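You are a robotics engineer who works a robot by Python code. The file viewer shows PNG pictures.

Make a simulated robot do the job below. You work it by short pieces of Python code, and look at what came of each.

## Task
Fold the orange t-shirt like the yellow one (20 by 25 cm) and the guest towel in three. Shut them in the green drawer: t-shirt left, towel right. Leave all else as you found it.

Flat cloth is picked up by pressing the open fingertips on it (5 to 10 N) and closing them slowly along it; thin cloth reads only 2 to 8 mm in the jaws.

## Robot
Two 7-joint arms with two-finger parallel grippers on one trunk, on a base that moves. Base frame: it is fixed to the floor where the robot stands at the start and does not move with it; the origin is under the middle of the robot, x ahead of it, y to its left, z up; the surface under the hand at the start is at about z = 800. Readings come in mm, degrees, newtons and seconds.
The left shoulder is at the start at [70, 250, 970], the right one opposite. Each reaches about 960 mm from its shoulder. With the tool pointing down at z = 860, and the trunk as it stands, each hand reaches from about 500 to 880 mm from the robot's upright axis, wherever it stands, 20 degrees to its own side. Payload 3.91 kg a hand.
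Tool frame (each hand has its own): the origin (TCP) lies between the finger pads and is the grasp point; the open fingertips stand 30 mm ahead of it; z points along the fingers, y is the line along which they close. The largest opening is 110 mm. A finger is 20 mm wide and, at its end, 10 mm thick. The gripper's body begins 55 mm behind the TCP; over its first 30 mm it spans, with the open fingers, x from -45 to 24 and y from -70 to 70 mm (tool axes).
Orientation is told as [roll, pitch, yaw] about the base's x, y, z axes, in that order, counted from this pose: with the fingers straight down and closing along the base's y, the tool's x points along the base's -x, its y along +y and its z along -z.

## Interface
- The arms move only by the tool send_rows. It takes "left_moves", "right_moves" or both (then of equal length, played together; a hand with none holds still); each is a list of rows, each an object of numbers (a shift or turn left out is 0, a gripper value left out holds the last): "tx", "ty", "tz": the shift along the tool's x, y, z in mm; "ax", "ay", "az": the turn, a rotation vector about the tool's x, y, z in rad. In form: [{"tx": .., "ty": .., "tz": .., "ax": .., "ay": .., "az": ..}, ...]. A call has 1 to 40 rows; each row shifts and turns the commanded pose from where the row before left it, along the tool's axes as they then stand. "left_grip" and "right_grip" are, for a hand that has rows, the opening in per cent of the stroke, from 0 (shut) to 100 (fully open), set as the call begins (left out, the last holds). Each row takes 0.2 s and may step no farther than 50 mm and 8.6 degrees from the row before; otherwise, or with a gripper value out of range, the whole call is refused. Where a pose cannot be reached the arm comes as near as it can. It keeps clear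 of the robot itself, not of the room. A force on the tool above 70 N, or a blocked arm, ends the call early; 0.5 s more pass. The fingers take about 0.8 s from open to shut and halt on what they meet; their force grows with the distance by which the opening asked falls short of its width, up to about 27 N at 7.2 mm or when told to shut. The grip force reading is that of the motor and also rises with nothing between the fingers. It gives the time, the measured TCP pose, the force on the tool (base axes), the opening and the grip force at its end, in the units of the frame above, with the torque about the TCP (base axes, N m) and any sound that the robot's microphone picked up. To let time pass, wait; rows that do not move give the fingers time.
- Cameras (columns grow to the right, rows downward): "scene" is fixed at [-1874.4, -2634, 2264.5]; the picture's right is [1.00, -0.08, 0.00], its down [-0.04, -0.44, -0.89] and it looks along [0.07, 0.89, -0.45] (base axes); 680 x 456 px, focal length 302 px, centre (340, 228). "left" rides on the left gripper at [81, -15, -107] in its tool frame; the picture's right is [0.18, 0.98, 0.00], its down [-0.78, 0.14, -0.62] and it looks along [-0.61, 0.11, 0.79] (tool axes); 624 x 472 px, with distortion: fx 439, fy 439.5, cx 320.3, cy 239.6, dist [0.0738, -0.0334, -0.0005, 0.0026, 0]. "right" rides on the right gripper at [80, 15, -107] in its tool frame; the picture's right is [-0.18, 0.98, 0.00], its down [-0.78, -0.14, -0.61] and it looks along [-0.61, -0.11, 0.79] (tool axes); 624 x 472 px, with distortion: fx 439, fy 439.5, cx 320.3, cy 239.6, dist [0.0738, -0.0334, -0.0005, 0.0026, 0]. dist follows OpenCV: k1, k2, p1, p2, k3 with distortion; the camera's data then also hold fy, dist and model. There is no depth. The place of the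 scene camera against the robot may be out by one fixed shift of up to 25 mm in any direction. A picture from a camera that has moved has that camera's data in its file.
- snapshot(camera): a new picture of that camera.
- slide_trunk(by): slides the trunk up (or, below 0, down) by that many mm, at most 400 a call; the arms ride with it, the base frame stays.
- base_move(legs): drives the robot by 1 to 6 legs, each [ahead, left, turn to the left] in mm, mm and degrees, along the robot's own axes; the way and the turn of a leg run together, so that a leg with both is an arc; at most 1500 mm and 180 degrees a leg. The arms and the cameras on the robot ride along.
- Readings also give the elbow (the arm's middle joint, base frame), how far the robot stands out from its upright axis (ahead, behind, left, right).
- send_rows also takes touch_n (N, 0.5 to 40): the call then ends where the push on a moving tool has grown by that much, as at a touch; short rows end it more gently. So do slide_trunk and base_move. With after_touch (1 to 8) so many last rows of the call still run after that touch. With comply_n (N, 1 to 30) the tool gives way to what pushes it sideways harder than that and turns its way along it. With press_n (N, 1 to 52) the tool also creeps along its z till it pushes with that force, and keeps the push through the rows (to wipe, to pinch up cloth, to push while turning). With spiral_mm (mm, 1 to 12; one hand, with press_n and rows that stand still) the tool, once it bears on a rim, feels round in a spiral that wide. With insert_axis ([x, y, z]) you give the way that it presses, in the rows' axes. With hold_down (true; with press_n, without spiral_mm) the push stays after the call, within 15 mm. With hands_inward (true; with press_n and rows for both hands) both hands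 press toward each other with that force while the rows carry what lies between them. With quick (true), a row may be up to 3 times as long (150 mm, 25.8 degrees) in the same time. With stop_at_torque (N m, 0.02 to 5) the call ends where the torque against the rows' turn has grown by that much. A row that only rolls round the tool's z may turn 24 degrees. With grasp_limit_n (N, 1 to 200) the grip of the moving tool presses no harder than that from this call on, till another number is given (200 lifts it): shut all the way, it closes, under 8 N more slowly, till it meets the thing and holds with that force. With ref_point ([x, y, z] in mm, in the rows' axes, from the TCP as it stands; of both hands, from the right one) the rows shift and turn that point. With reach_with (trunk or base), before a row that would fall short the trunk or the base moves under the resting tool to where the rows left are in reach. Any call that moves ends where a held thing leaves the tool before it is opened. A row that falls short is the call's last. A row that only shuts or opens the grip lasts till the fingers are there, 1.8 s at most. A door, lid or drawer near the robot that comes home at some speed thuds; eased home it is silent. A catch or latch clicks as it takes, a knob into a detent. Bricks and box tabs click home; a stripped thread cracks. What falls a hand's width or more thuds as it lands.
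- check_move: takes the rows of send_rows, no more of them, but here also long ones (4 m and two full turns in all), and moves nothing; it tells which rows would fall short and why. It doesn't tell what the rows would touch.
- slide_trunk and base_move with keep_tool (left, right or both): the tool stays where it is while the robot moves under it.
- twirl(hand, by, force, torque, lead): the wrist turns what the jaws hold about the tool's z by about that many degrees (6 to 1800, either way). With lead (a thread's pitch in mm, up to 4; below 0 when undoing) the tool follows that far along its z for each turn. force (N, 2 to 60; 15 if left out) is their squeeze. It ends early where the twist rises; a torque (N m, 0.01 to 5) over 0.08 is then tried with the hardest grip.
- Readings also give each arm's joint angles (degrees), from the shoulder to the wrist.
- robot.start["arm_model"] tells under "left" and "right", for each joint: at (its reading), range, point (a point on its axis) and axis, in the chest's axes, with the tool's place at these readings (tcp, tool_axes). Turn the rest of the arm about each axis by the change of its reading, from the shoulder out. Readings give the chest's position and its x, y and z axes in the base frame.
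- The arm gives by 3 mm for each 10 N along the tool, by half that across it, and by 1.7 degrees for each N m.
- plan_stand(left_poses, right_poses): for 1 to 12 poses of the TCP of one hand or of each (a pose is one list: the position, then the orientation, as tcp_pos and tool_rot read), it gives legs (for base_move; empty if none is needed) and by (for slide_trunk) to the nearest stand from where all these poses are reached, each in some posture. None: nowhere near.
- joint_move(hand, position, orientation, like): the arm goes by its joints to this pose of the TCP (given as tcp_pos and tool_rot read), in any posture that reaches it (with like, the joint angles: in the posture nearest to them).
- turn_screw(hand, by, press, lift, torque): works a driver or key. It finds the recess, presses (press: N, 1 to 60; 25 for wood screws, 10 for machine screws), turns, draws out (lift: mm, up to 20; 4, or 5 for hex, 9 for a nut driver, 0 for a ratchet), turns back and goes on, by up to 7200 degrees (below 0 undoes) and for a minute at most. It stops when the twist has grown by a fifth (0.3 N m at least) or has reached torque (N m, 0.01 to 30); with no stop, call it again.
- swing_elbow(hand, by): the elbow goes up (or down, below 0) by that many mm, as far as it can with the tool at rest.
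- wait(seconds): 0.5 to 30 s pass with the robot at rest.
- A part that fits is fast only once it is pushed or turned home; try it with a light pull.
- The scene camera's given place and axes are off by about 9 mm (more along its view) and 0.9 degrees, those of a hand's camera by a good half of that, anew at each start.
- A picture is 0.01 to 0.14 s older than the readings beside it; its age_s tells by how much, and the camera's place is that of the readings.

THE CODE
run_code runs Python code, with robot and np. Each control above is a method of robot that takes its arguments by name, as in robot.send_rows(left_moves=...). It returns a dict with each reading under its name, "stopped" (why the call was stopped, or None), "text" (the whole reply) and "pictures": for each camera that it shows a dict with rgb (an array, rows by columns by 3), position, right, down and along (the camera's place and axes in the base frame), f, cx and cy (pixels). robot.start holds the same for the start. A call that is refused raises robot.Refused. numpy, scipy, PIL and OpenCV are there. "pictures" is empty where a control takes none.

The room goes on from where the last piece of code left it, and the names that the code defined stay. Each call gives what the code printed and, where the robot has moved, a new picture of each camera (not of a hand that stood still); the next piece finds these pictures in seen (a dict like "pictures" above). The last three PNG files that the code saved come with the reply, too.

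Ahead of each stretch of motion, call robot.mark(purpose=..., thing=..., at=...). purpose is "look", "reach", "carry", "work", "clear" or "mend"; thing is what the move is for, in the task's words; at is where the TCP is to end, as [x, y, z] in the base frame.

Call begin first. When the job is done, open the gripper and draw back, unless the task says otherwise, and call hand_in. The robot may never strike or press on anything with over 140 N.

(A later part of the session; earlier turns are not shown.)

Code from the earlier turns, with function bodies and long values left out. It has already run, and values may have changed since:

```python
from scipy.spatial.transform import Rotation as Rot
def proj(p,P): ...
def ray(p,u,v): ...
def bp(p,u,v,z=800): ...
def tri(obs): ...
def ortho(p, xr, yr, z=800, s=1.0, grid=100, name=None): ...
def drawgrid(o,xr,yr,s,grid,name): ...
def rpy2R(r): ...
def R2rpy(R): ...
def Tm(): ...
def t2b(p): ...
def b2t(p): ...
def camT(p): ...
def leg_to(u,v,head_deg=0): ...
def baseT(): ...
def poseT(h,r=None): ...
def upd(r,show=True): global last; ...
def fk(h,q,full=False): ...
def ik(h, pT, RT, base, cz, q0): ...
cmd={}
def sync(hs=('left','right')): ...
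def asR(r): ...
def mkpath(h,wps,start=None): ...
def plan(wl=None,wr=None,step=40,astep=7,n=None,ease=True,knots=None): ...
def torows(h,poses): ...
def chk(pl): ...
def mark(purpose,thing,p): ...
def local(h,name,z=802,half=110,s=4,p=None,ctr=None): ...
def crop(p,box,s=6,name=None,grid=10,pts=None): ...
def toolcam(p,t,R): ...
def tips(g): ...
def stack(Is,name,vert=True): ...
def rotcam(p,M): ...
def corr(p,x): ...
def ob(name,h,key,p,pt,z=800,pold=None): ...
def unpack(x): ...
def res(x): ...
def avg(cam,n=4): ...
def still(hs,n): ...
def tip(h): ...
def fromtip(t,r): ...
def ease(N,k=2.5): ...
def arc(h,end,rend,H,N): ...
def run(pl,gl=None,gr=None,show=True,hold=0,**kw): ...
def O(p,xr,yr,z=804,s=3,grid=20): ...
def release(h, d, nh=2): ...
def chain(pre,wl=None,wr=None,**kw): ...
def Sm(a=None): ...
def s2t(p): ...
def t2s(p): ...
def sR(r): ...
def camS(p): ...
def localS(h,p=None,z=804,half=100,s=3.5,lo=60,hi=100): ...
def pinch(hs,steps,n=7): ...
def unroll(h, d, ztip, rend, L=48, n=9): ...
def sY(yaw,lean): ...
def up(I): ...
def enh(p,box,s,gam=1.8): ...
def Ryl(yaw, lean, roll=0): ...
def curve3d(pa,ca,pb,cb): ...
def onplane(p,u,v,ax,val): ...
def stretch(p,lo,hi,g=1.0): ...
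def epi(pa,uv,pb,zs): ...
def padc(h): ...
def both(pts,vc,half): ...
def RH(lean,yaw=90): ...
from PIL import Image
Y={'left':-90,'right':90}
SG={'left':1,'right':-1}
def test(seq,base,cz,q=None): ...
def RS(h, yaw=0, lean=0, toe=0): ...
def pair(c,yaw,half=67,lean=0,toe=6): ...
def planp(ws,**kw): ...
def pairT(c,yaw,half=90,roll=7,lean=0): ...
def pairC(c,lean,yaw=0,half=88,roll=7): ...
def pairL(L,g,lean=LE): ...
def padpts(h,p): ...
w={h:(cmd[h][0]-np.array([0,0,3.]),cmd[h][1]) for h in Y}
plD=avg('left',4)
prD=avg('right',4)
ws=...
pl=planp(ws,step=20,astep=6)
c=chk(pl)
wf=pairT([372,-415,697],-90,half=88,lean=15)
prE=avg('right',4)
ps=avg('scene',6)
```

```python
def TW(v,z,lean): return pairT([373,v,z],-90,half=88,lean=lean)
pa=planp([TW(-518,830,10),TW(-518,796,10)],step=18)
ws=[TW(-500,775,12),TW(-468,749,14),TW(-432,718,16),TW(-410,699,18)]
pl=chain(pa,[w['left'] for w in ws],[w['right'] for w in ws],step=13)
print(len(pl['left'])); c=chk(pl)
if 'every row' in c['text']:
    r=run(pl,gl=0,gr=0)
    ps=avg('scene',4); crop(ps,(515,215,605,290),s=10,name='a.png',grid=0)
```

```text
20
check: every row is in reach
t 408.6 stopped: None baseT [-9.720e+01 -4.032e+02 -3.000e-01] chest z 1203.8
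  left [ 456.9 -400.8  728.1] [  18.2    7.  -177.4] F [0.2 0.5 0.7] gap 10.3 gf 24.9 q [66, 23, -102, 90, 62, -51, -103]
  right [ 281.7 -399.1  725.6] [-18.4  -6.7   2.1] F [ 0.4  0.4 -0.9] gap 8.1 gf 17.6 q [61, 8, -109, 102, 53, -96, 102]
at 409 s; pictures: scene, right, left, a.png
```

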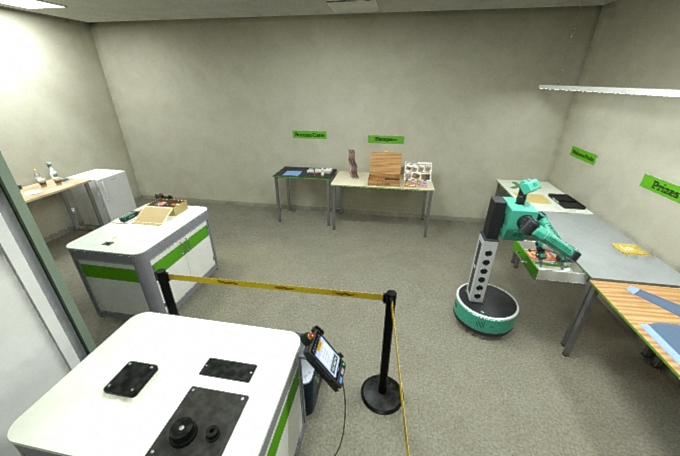

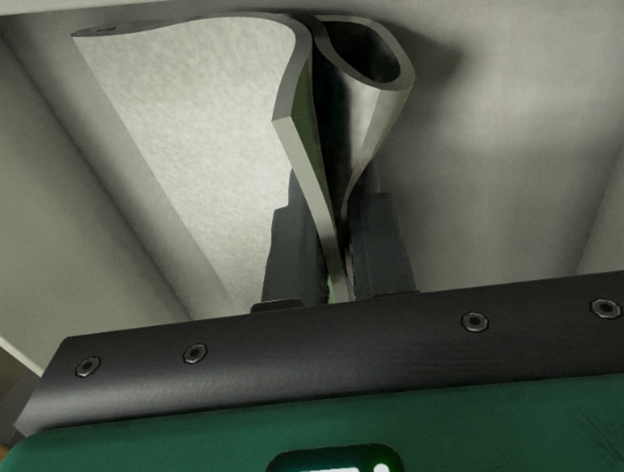

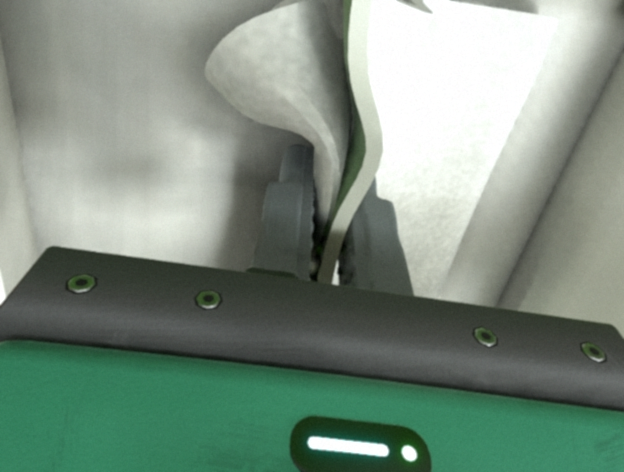

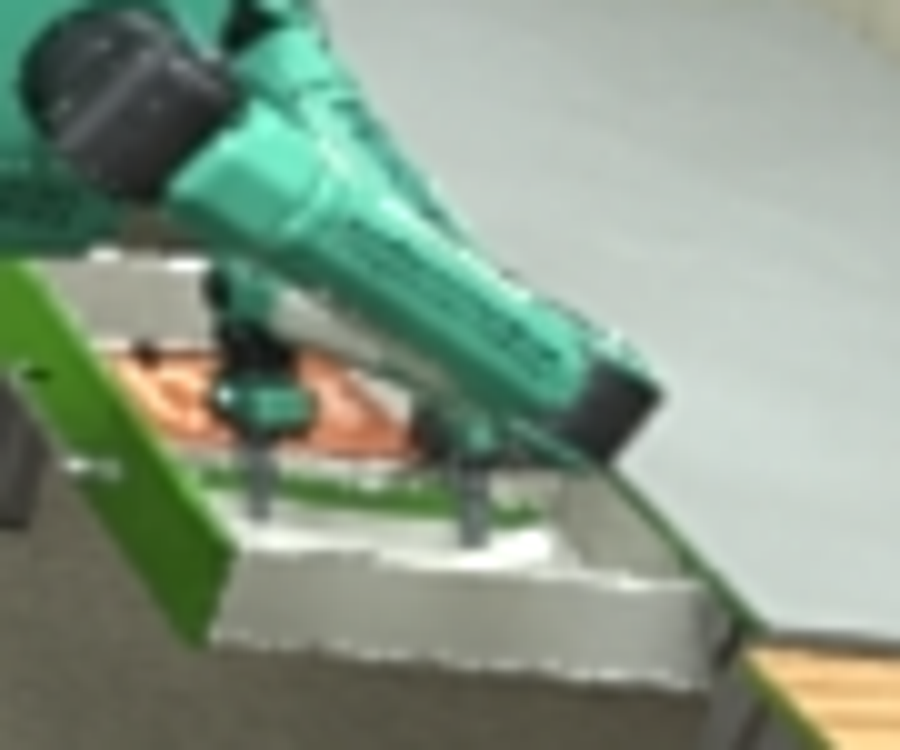

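```python
mark('clear','guest towel',[450,-345,800])
ws=[TW(-396,700,18),TW(-378,700,18),TW(-366,706,18),TW(-356,730,16),TW(-354,765,12)]
pl=planp(ws,step=10); print(len(pl['left'])); c=chk(pl)
if 'every row' in c['text']:
    r=run(pl,gl=31,gr=31)
    ps=avg('scene',4); crop(ps,(515,215,605,290),s=10,name='a.png',grid=0)
```

```text
13
check: every row is in reach
t 411.6 stopped: None baseT [-9.710e+01 -4.031e+02 -3.000e-01] chest z 1204.4
  left [ 456.6 -347.4  794.2] [  12.5    6.8 -178.1] F [ 0.2  0.8 -0.3] gap 34.3 gf 0.1 q [73, 30, -102, 100, 67, -59, -102]
  right [ 281.2 -345.9  793.1] [-12.4  -7.1   1.4] F [ 0.1  0.4 -0.7] gap 34.3 gf 0.0 q [64, 4, -102, 105, 57, -98, 104]
at 412 s; pictures: scene, right, left, a.png
```

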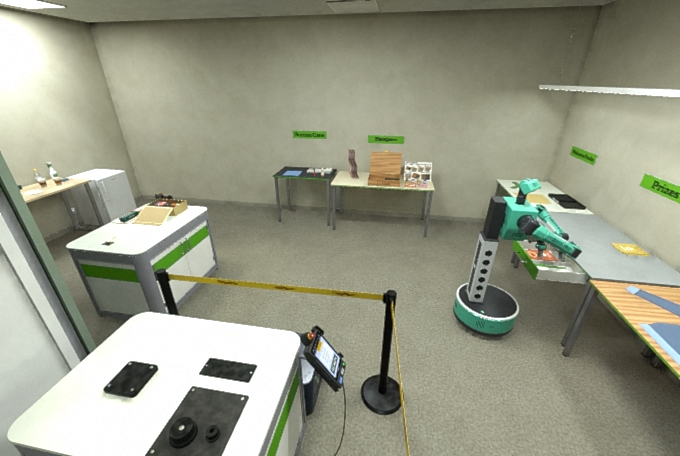

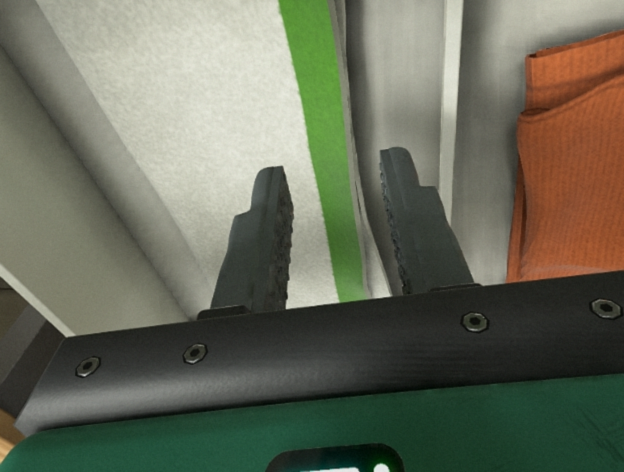

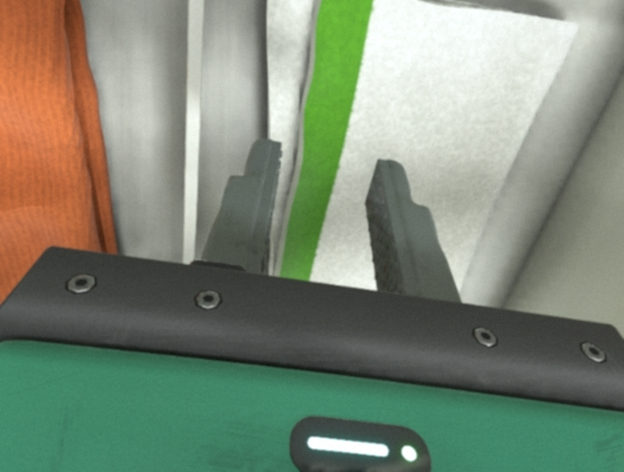

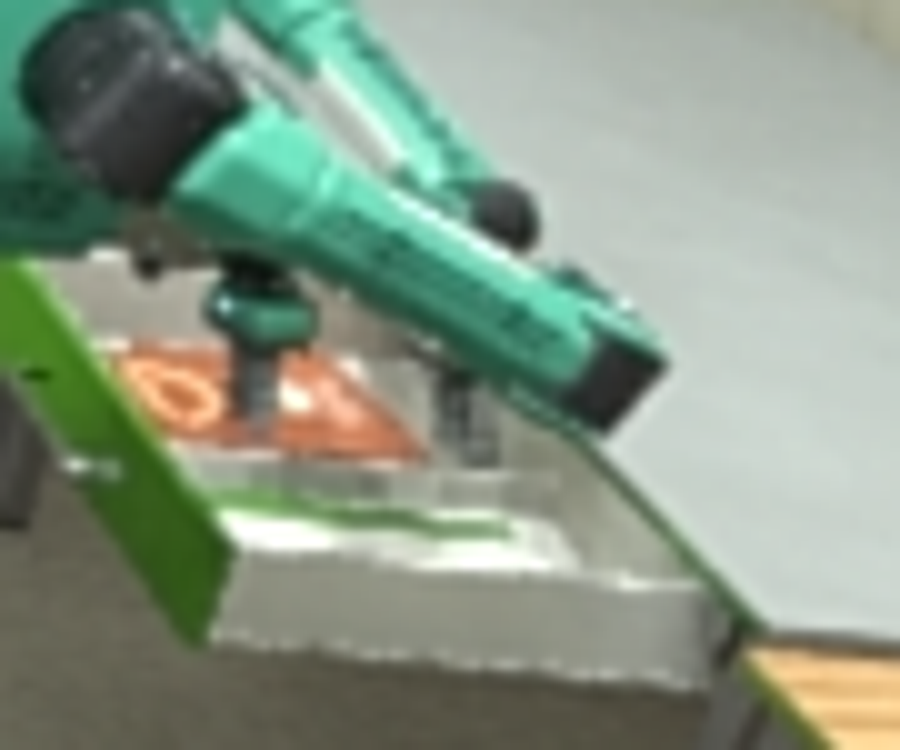

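```python
wl=[fromtip([452,-335,860],RS('left',-80,5,-4)),fromtip([435,-250,960],RS('left',-40,0,0)),fromtip([410,-150,1000],RS('left',0,0,0))]
wr=[fromtip([270,-352,830],RS('right',-90,6,5)),fromtip([235,-345,875],RS('right',-90,2,5)),fromtip([190,-330,885],RS('right',-90,0,5))]
mark('clear','guest towel',wl[-1][0])
pl=plan(wl,wr,step=35); print(len(pl['left'])); c=chk(pl)
if 'every row' in c['text']:
    r=run(pl,gl=80,gr=0)
    plF=avg('left',4);prF=avg('right',4)
    stack([O(plF,(170,590),(-590,-230),z=688,s=1.8),O(prF,(170,590),(-590,-230),z=688,s=1.8)],'a.png',vert=False)
```

```text
18
check: every row is in reach
t 415.7 stopped: None baseT [-9.710e+01 -4.031e+02 -3.000e-01] chest z 1208.9
  left [ 407.9 -149.6 1029.3] [ -0.1  -0.1 -89.7] F [-0.2  0.7  0.2] gap 88.3 gf 0.1 q [93, 57, -91, 119, 92, -90, -27]
  right [ 187.  -327.5  912.6] [-0.  -5.4 -0.2] F [-0.2 -0.1 -0.9] gap 0.0 gf 20.6 q [72, 1, -98, 125, 66, -97, 124]
at 416 s; pictures: scene, right, left, a.png
```

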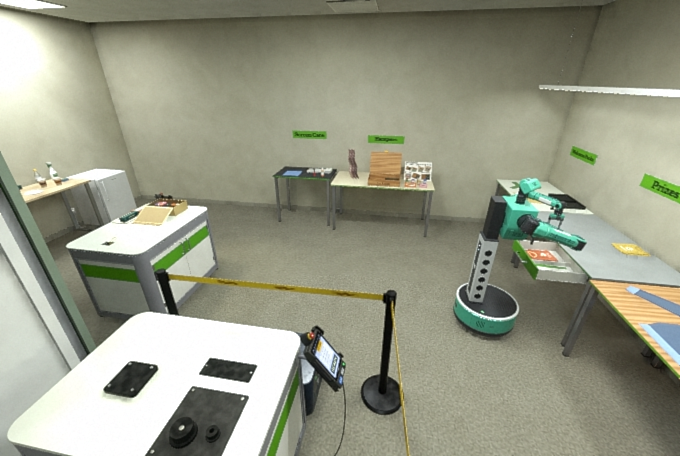

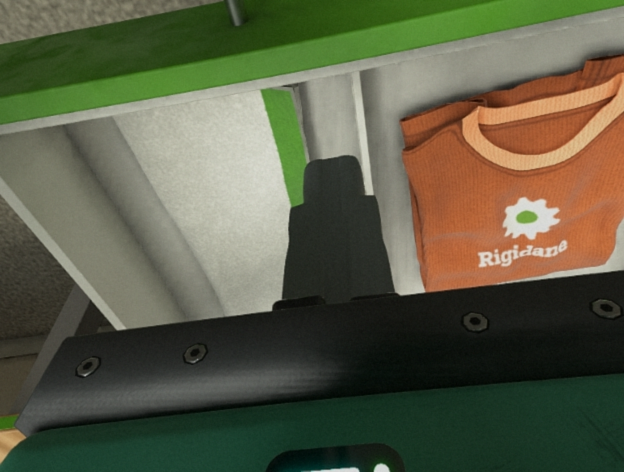

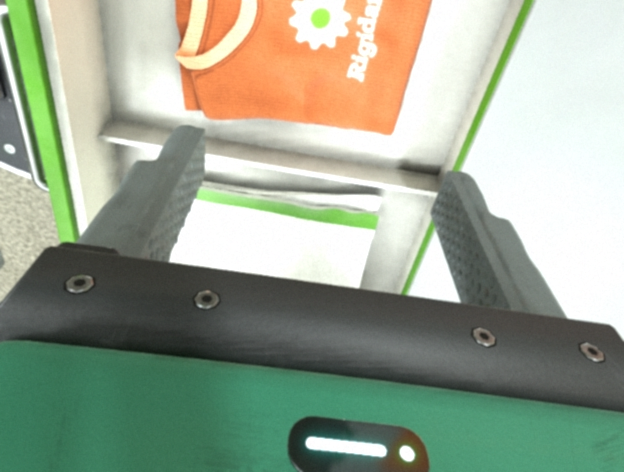

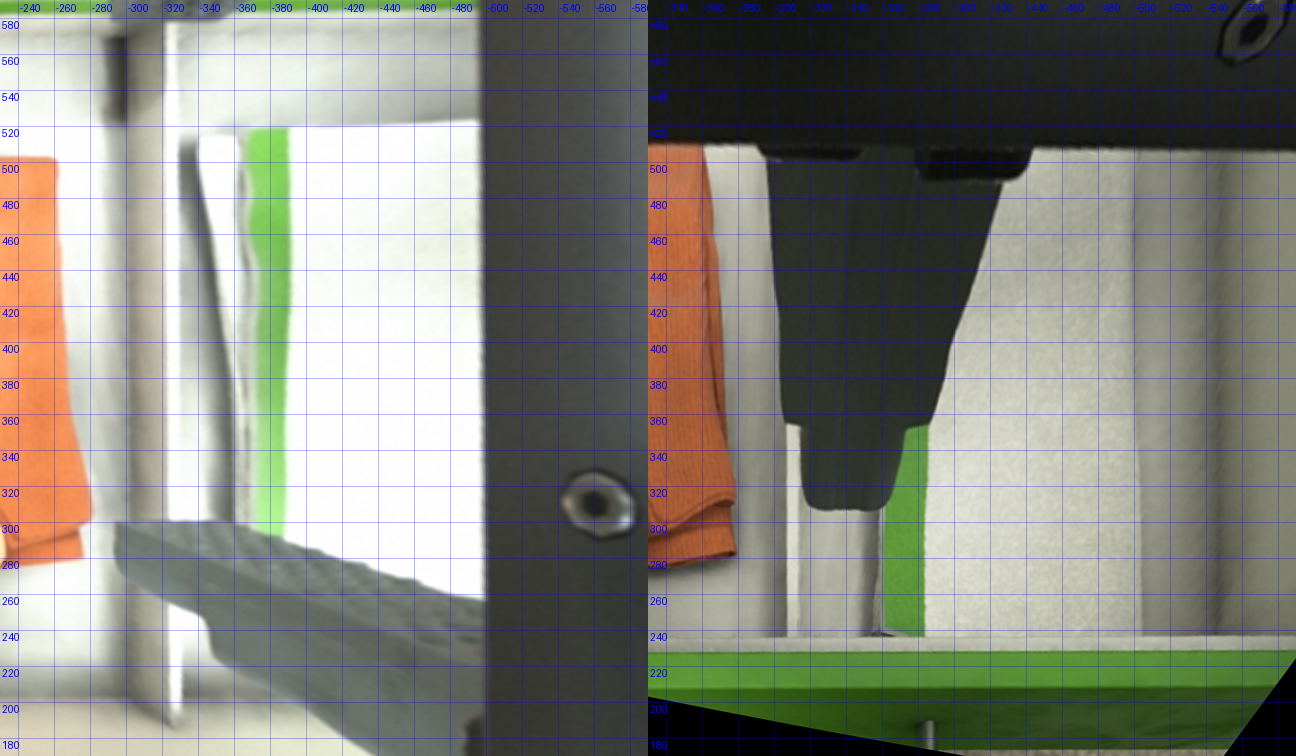

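```python
print('front top outer',[bp(prF,*q,775).round().tolist() for q in [(30,105),(300,58),(500,22)]])
print('front top inner',[bp(prF,*q,775).round().tolist() for q in [(30,120),(300,72),(600,10)]])
def RP(lean): return Rot.from_euler('y',-lean,degrees=True).as_matrix()@RS('right',-90,0,0)
def push(uc,lean,z=755,v=-300):
    a=np.radians(lean); return fromtip([uc-10*np.cos(a),v,z-10*np.sin(a)],RP(lean))
print(RP(30)[:,2])
pa=plan(None,[push(165,5,835,-315),push(156,5,785,-302),push(158,5,756)],step=25)
pb=chain(pa,None,[push(185,8),push(300,20),push(440,33),push(520,38)],step=28)
print(len(pb['right'])); c=chk(pb)
test([('s',{'right':push(158,5)}),('m',{'right':push(300,20)}),('e',{'right':push(552,38)})],tuple(baseT()),1209)
```

```text
front top outer [[185.0, -496.0, 775.0], [186.0, -341.0, 775.0], [188.0, -237.0, 775.0]]
front top inner [[194.0, -502.0, 775.0], [193.0, -342.0, 775.0], [192.0, -189.0, 775.0]]
[ 0.5        0.        -0.8660254]
22
check: right hand would fall short: row 2, 3, 4, 5 (row 2: the arm would meet the robot's body; short by 22.0 mm and 0.0 degrees; another posture of the arm reaches the last pose; with reach_with the robot looks for a place from which the rows are in reach)
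s right err 0.0 margin 20 [61, -3, -111, 114, 52, -88, 124] elbow [ 316. -616. 1014.]
m right err 0.0 margin 23 [69, 0, -113, 106, 44, -84, 117] elbow [ 339. -633. 1060.]
e right err 0.0 margin 21 [74, -2, -115, 76, 37, -65, 103] elbow [ 351. -624. 1094.]
at 416 s; pictures: scene
```

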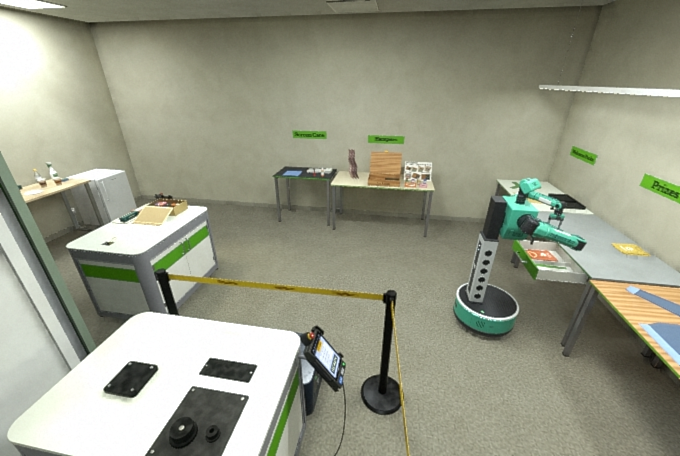

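```python
for l0,v0 in [(0,-320),(-4,-320),(-7,-320)]:
    pa=plan(None,[push(185,l0+2,840,-326),push(160,l0,800,v0),push(158,l0,756,v0)],step=25)
    pb=chain(pa,None,[push(190,max(l0+4,1),755,v0),push(300,16,755,-305),push(440,32),push(520,38)],step=28)
    print(l0,len(pb['right'])); c=chk(pb)
    if 'every row' in c['text']: break
print([ (p+30*R[:,2]).round().tolist() for p,R in pb['right']])
```

```text
0 22
check: every row is in reach
[[188.0, -329.0, 875.0], [181.0, -328.0, 855.0], [170.0, -325.0, 831.0], [153.0, -321.0, 809.0], [149.0, -320.0, 785.0], [148.0, -320.0, 765.0], [148.0, -320.0, 756.0], [158.0, -320.0, 755.0], [181.0, -320.0, 754.0], [208.0, -318.0, 753.0], [236.0, -313.0, 753.0], [263.0, -308.0, 753.0], [291.0, -305.0, 752.0], [318.0, -303.0, 752.0], [346.0, -302.0, 751.0], [373.0, -301.0, 750.0], [401.0, -300.0, 750.0], [429.0, -300.0, 750.0], [456.0, -300.0, 749.0], [483.0, -300.0, 749.0], [504.0, -300.0, 749.0], [512.0, -300.0, 749.0]]
at 416 s; pictures: scene
```

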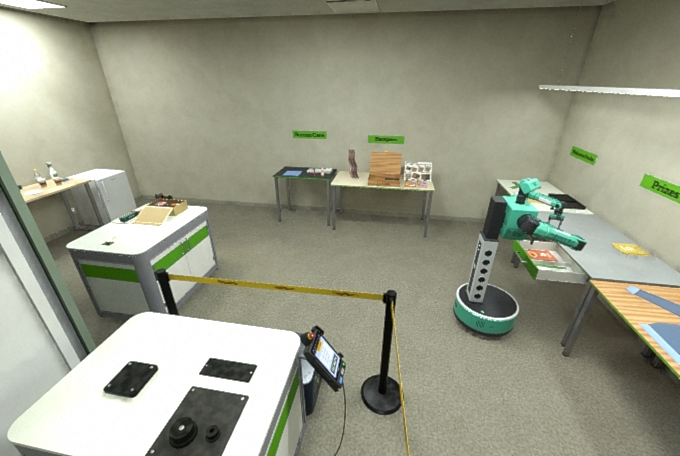

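```python
v0=-320
mark('reach','green drawer',push(158,0,756,v0)[0])
pa=plan(None,[push(185,2,840,-326),push(160,0,800,v0),push(160,0,756,v0)],step=25)
r=run(pa,show=False)
print(r['stopped'],poseT('right')[0].round())
mark('work','green drawer',push(550,38,755,v0)[0])
N=24; s=ease(N,k=5); us=160+(520-160)*s
pb={'right':[push(u,np.interp(u,[160,190,300,440,520],[0,3,16,32,38]),755,v0) for u in us]}
c=chk(pb)
if 'every row' in c['text'] and not r['stopped']:
    r=run(pb)
```

```text
None [ 150. -318.  784.]
check: every row is in reach
t 422.6 stopped: None baseT [-9.710e+01 -4.031e+02 -3.000e-01] chest z 1207.5
  left [ 407.9 -148.7 1029.3] [ -0.   -0.2 -89.7] F [0.3 0.7 0.6] gap 88.3 gf 0.0 q [93, 57, -91, 119, 92, -90, -27]
  right [ 494.  -318.4  771.5] [ -0.3 -38.1   0.2] F [-2.1  0.9 -2.1] gap 0.0 gf 19.8 q [73, 2, -114, 86, 33, -71, 106]
at 423 s; pictures: scene, right
```

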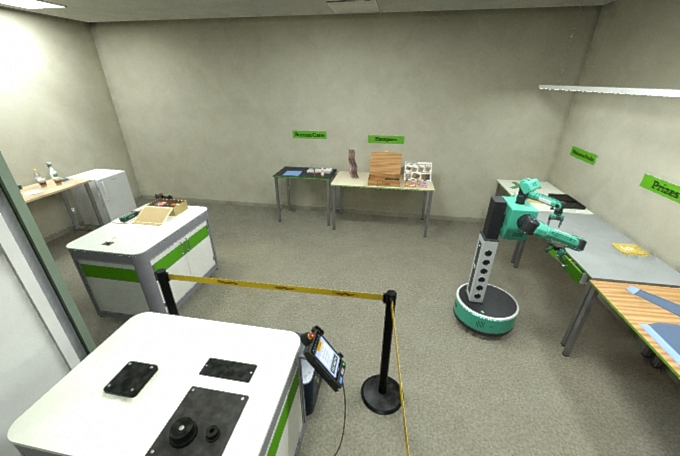

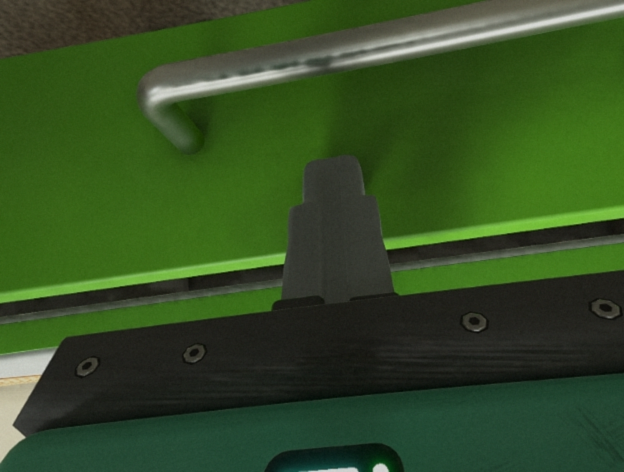

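```python
pb={'right':[push(u,38,755,v0) for u in np.r_[525,530,535,540,np.arange(543,571,3)]]}
r=run(pb,touch_n=9)
p,R=poseT('right'); print('contact u',(p+R@np.array([-10,0,30])).round(1))
print(r['text'])
```

```text
t 425.4 stopped: stopped in row 11 (right hand): the force on the tool changed by as much as was asked; the commanded pose now lies on the row's line, as far along as the tool got baseT [-9.710e+01 -4.031e+02 -3.000e-01] chest z 1208.8
  left [ 407.9 -148.8 1029.3] [ -0.   -0.2 -89.7] F [0.4 0.8 0.5] gap 88.3 gf 0.1 q [93, 57, -91, 119, 92, -90, -27]
  right [ 527.4 -318.6  771.5] [ -0.3 -37.7   0.3] F [-4.  -0.6 -1.9] gap 0.0 gf 20.0 q [74, 2, -113, 80, 35, -67, 102]
  note: ['heard: thud', "stopped in row 11 (right hand): the force on the tool changed by as much as was asked; the commanded pose now lies on the row's line, as far along as the tool got"]
contact u [ 553.6 -318.6  753.9]
time: 425.4
left_tcp_pos: [352.4, -253.6, 1029.3]
left_tool_rot: [0.0, -0.2, -105.4]
left_contact_force: [0.6, 0.7, 0.5]
left_moment: [-0.1, 0.1, -0.01]
left_finger_gap: 88.3
left_grasp_force: 0.1
left_joint angles: [92.6, 56.8, -91.1, 118.9, 91.7, -90.1, -27.3]
left_elbow: [252.0, 104.0, 1218.9]
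right_tcp_pos: [421.5, -449.4, 771.5]
right_tool_rot: [-0.3, -37.7, -15.4]
right_contact_force: [-4.0, 0.5, -1.9]
right_moment: [0.05, -0.04, 0.03]
right_finger_gap: 0.0
right_grasp_force: 20.0
right_joint angles: [73.5, 1.5, -113.3, 79.7, 34.9, -66.9, 102.1]
right_elbow: [167.9, -720.0, 1088.0]
right joints allow a turn about the tool's z of: [120.0, -300.0]
trunk travel left (down, up): [-644.0, 296.0]
robot x, y, heading: [-202.6, -361.8, -16.0]
stands out: [650.0, 290.0, 650.0, 320.0]
chest position: [-194.9, -363.0, 1208.8]
chest axes: [[0.9615, -0.2749, -0.0035], [0.2749, 0.9615, -0.0015], [0.0037, 0.0005, 1.0]]
heard: thud
stopped in row 11 (right hand): the force on the tool changed by as much as was asked; the commanded pose now lies on the row's line, as far along as the tool got
at 425 s; pictures: scene, right
```

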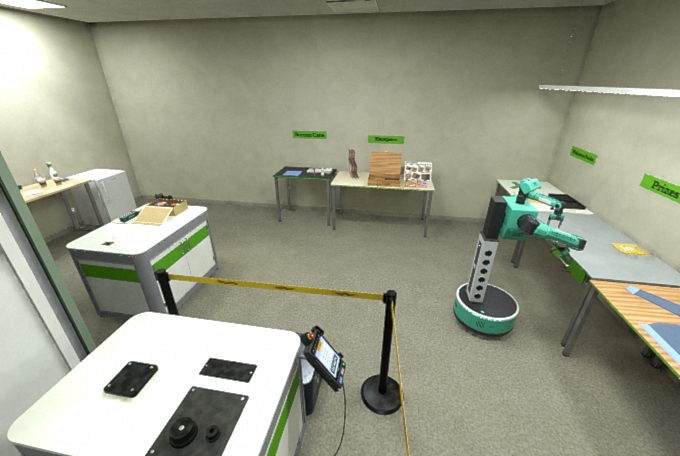

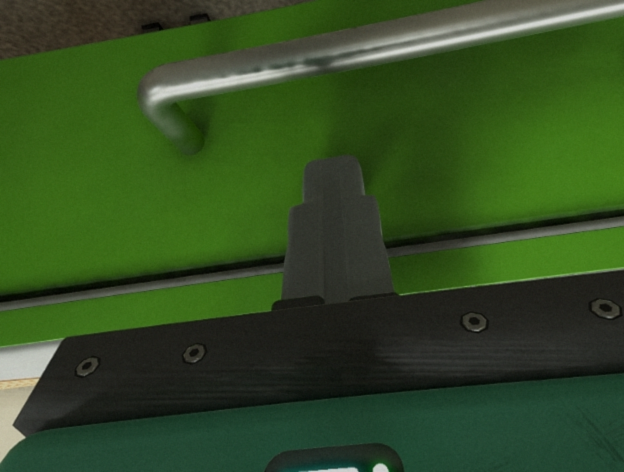

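```python
sync(['right'])
ws=[fromtip([510,v0,775],RP(38)),fromtip([450,-370,840],RP(34)),fromtip([400,-440,900],RP(30))]
mark('clear','green drawer',ws[-1][0])
pl=plan(None,ws,step=30); c=chk(pl)
if 'every row' in c['text']:
    r=run(pl,gr=80)
prG=avg('right',4); plG=avg('left',4); ps=avg('scene',6)
crop(ps,(500,190,670,300),s=7,name='a.png',grid=0)
Image.fromarray(plG['rgb']).save('b.png')
```

```text
check: every row is in reach
t 428.7 stopped: None baseT [-9.710e+01 -4.031e+02 -3.000e-01] chest z 1209.0
  left [ 408.  -148.9 1029.3] [ -0.   -0.2 -89.7] F [0.1 0.2 0.5] gap 88.3 gf 0.0 q [93, 57, -91, 119, 92, -90, -27]
  right [ 383.2 -440.5  924.8] [  0.  -30.5  -0.3] F [ 0.2 -0.3 -1.3] gap 88.3 gf 0.0 q [86, 23, -107, 125, 46, -86, 109]
at 429 s; pictures: scene, right, a.png, b.png
```

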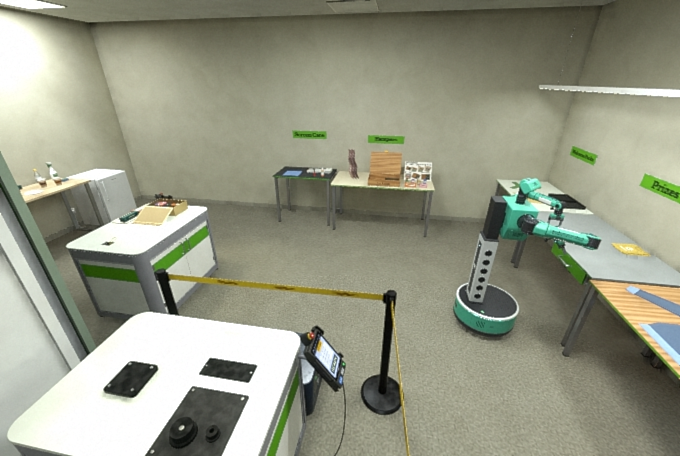

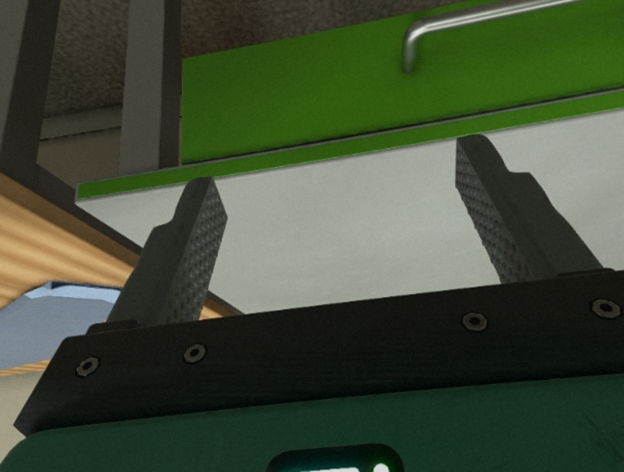

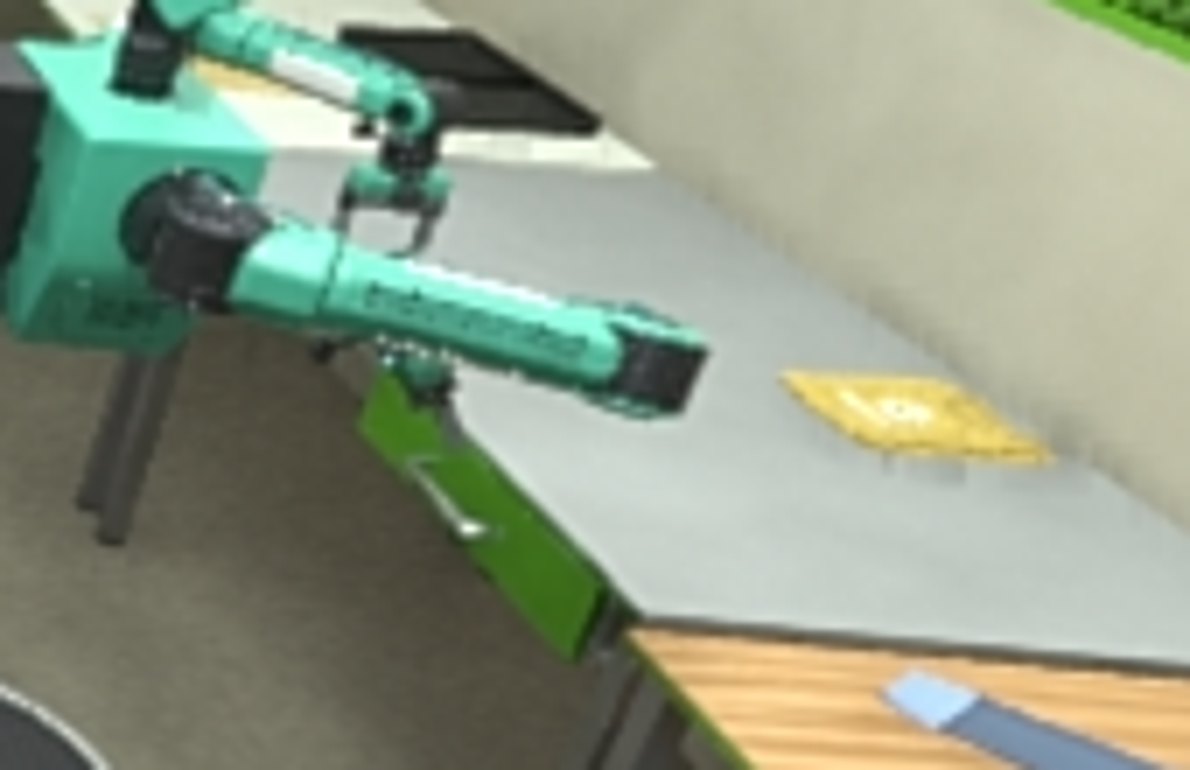

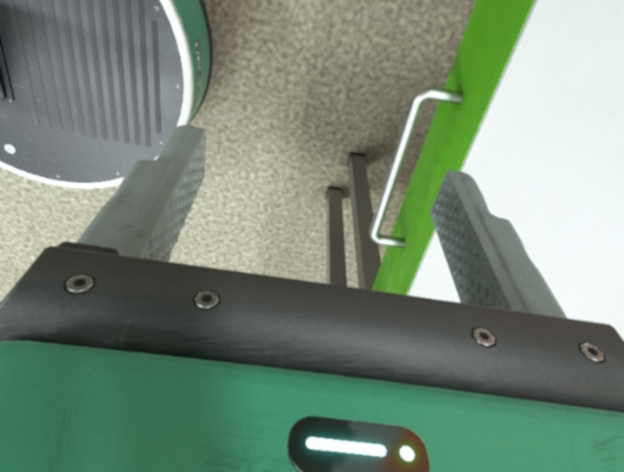

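```python
print('left cam bar',[bp(plG,*q,720).round(1).tolist() for q in [(416,104),(396,165),(376,228)]])
print('right cam bar',[bp(prG,*q,720).round(1).tolist() for q in [(430,24),(500,12),(560,2)]])
print('corner',tri([(plG,376,237),(prG,413,32)]))
print('start picture same?',)
a=robot.start['pictures']['scene']['rgb']; b=ps['rgb']
Image.fromarray(np.vstack([a[150:340,480:680],np.asarray(b,np.uint8)[150:340,480:680]])).resize((600,1140),Image.BICUBIC).save('a.png')
```

```text
left cam bar [[509.4, -212.7, 720.0], [510.0, -279.8, 720.0], [511.3, -364.9, 720.0]]
right cam bar [[515.2, -365.2, 720.0], [517.6, -315.8, 720.0], [519.9, -274.7, 720.0]]
corner (array([ 515.09979485, -377.25259168,  722.66862634]), [array([0.6, 0.9]), array([ 0.8, -1.9])])
start picture same?
at 429 s; pictures: a.png
```

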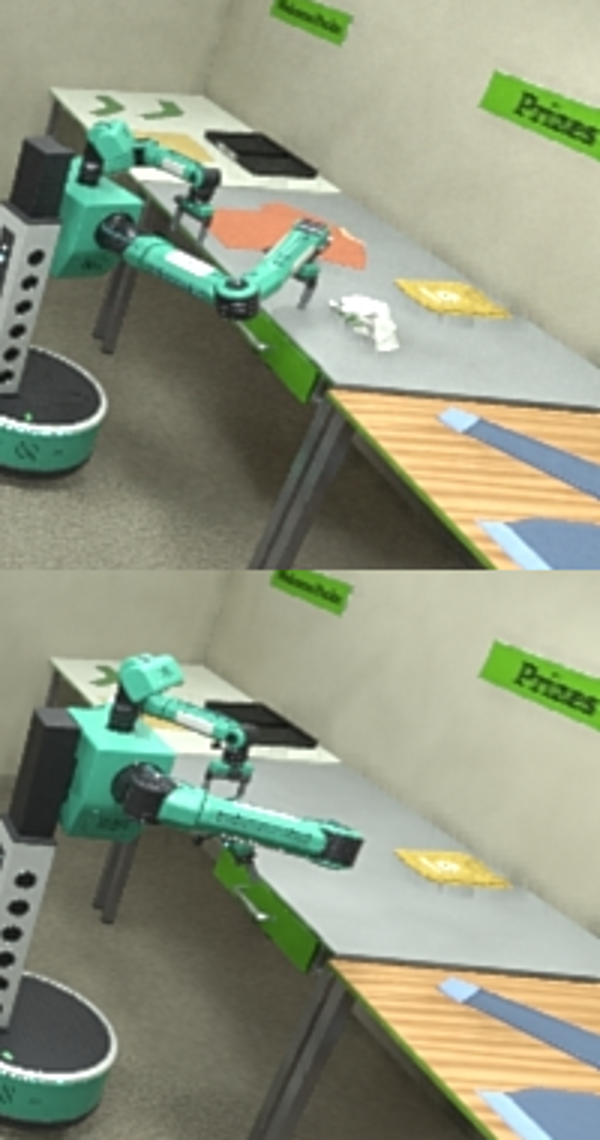

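Request:
hand_in()

```text
Handed in.
```

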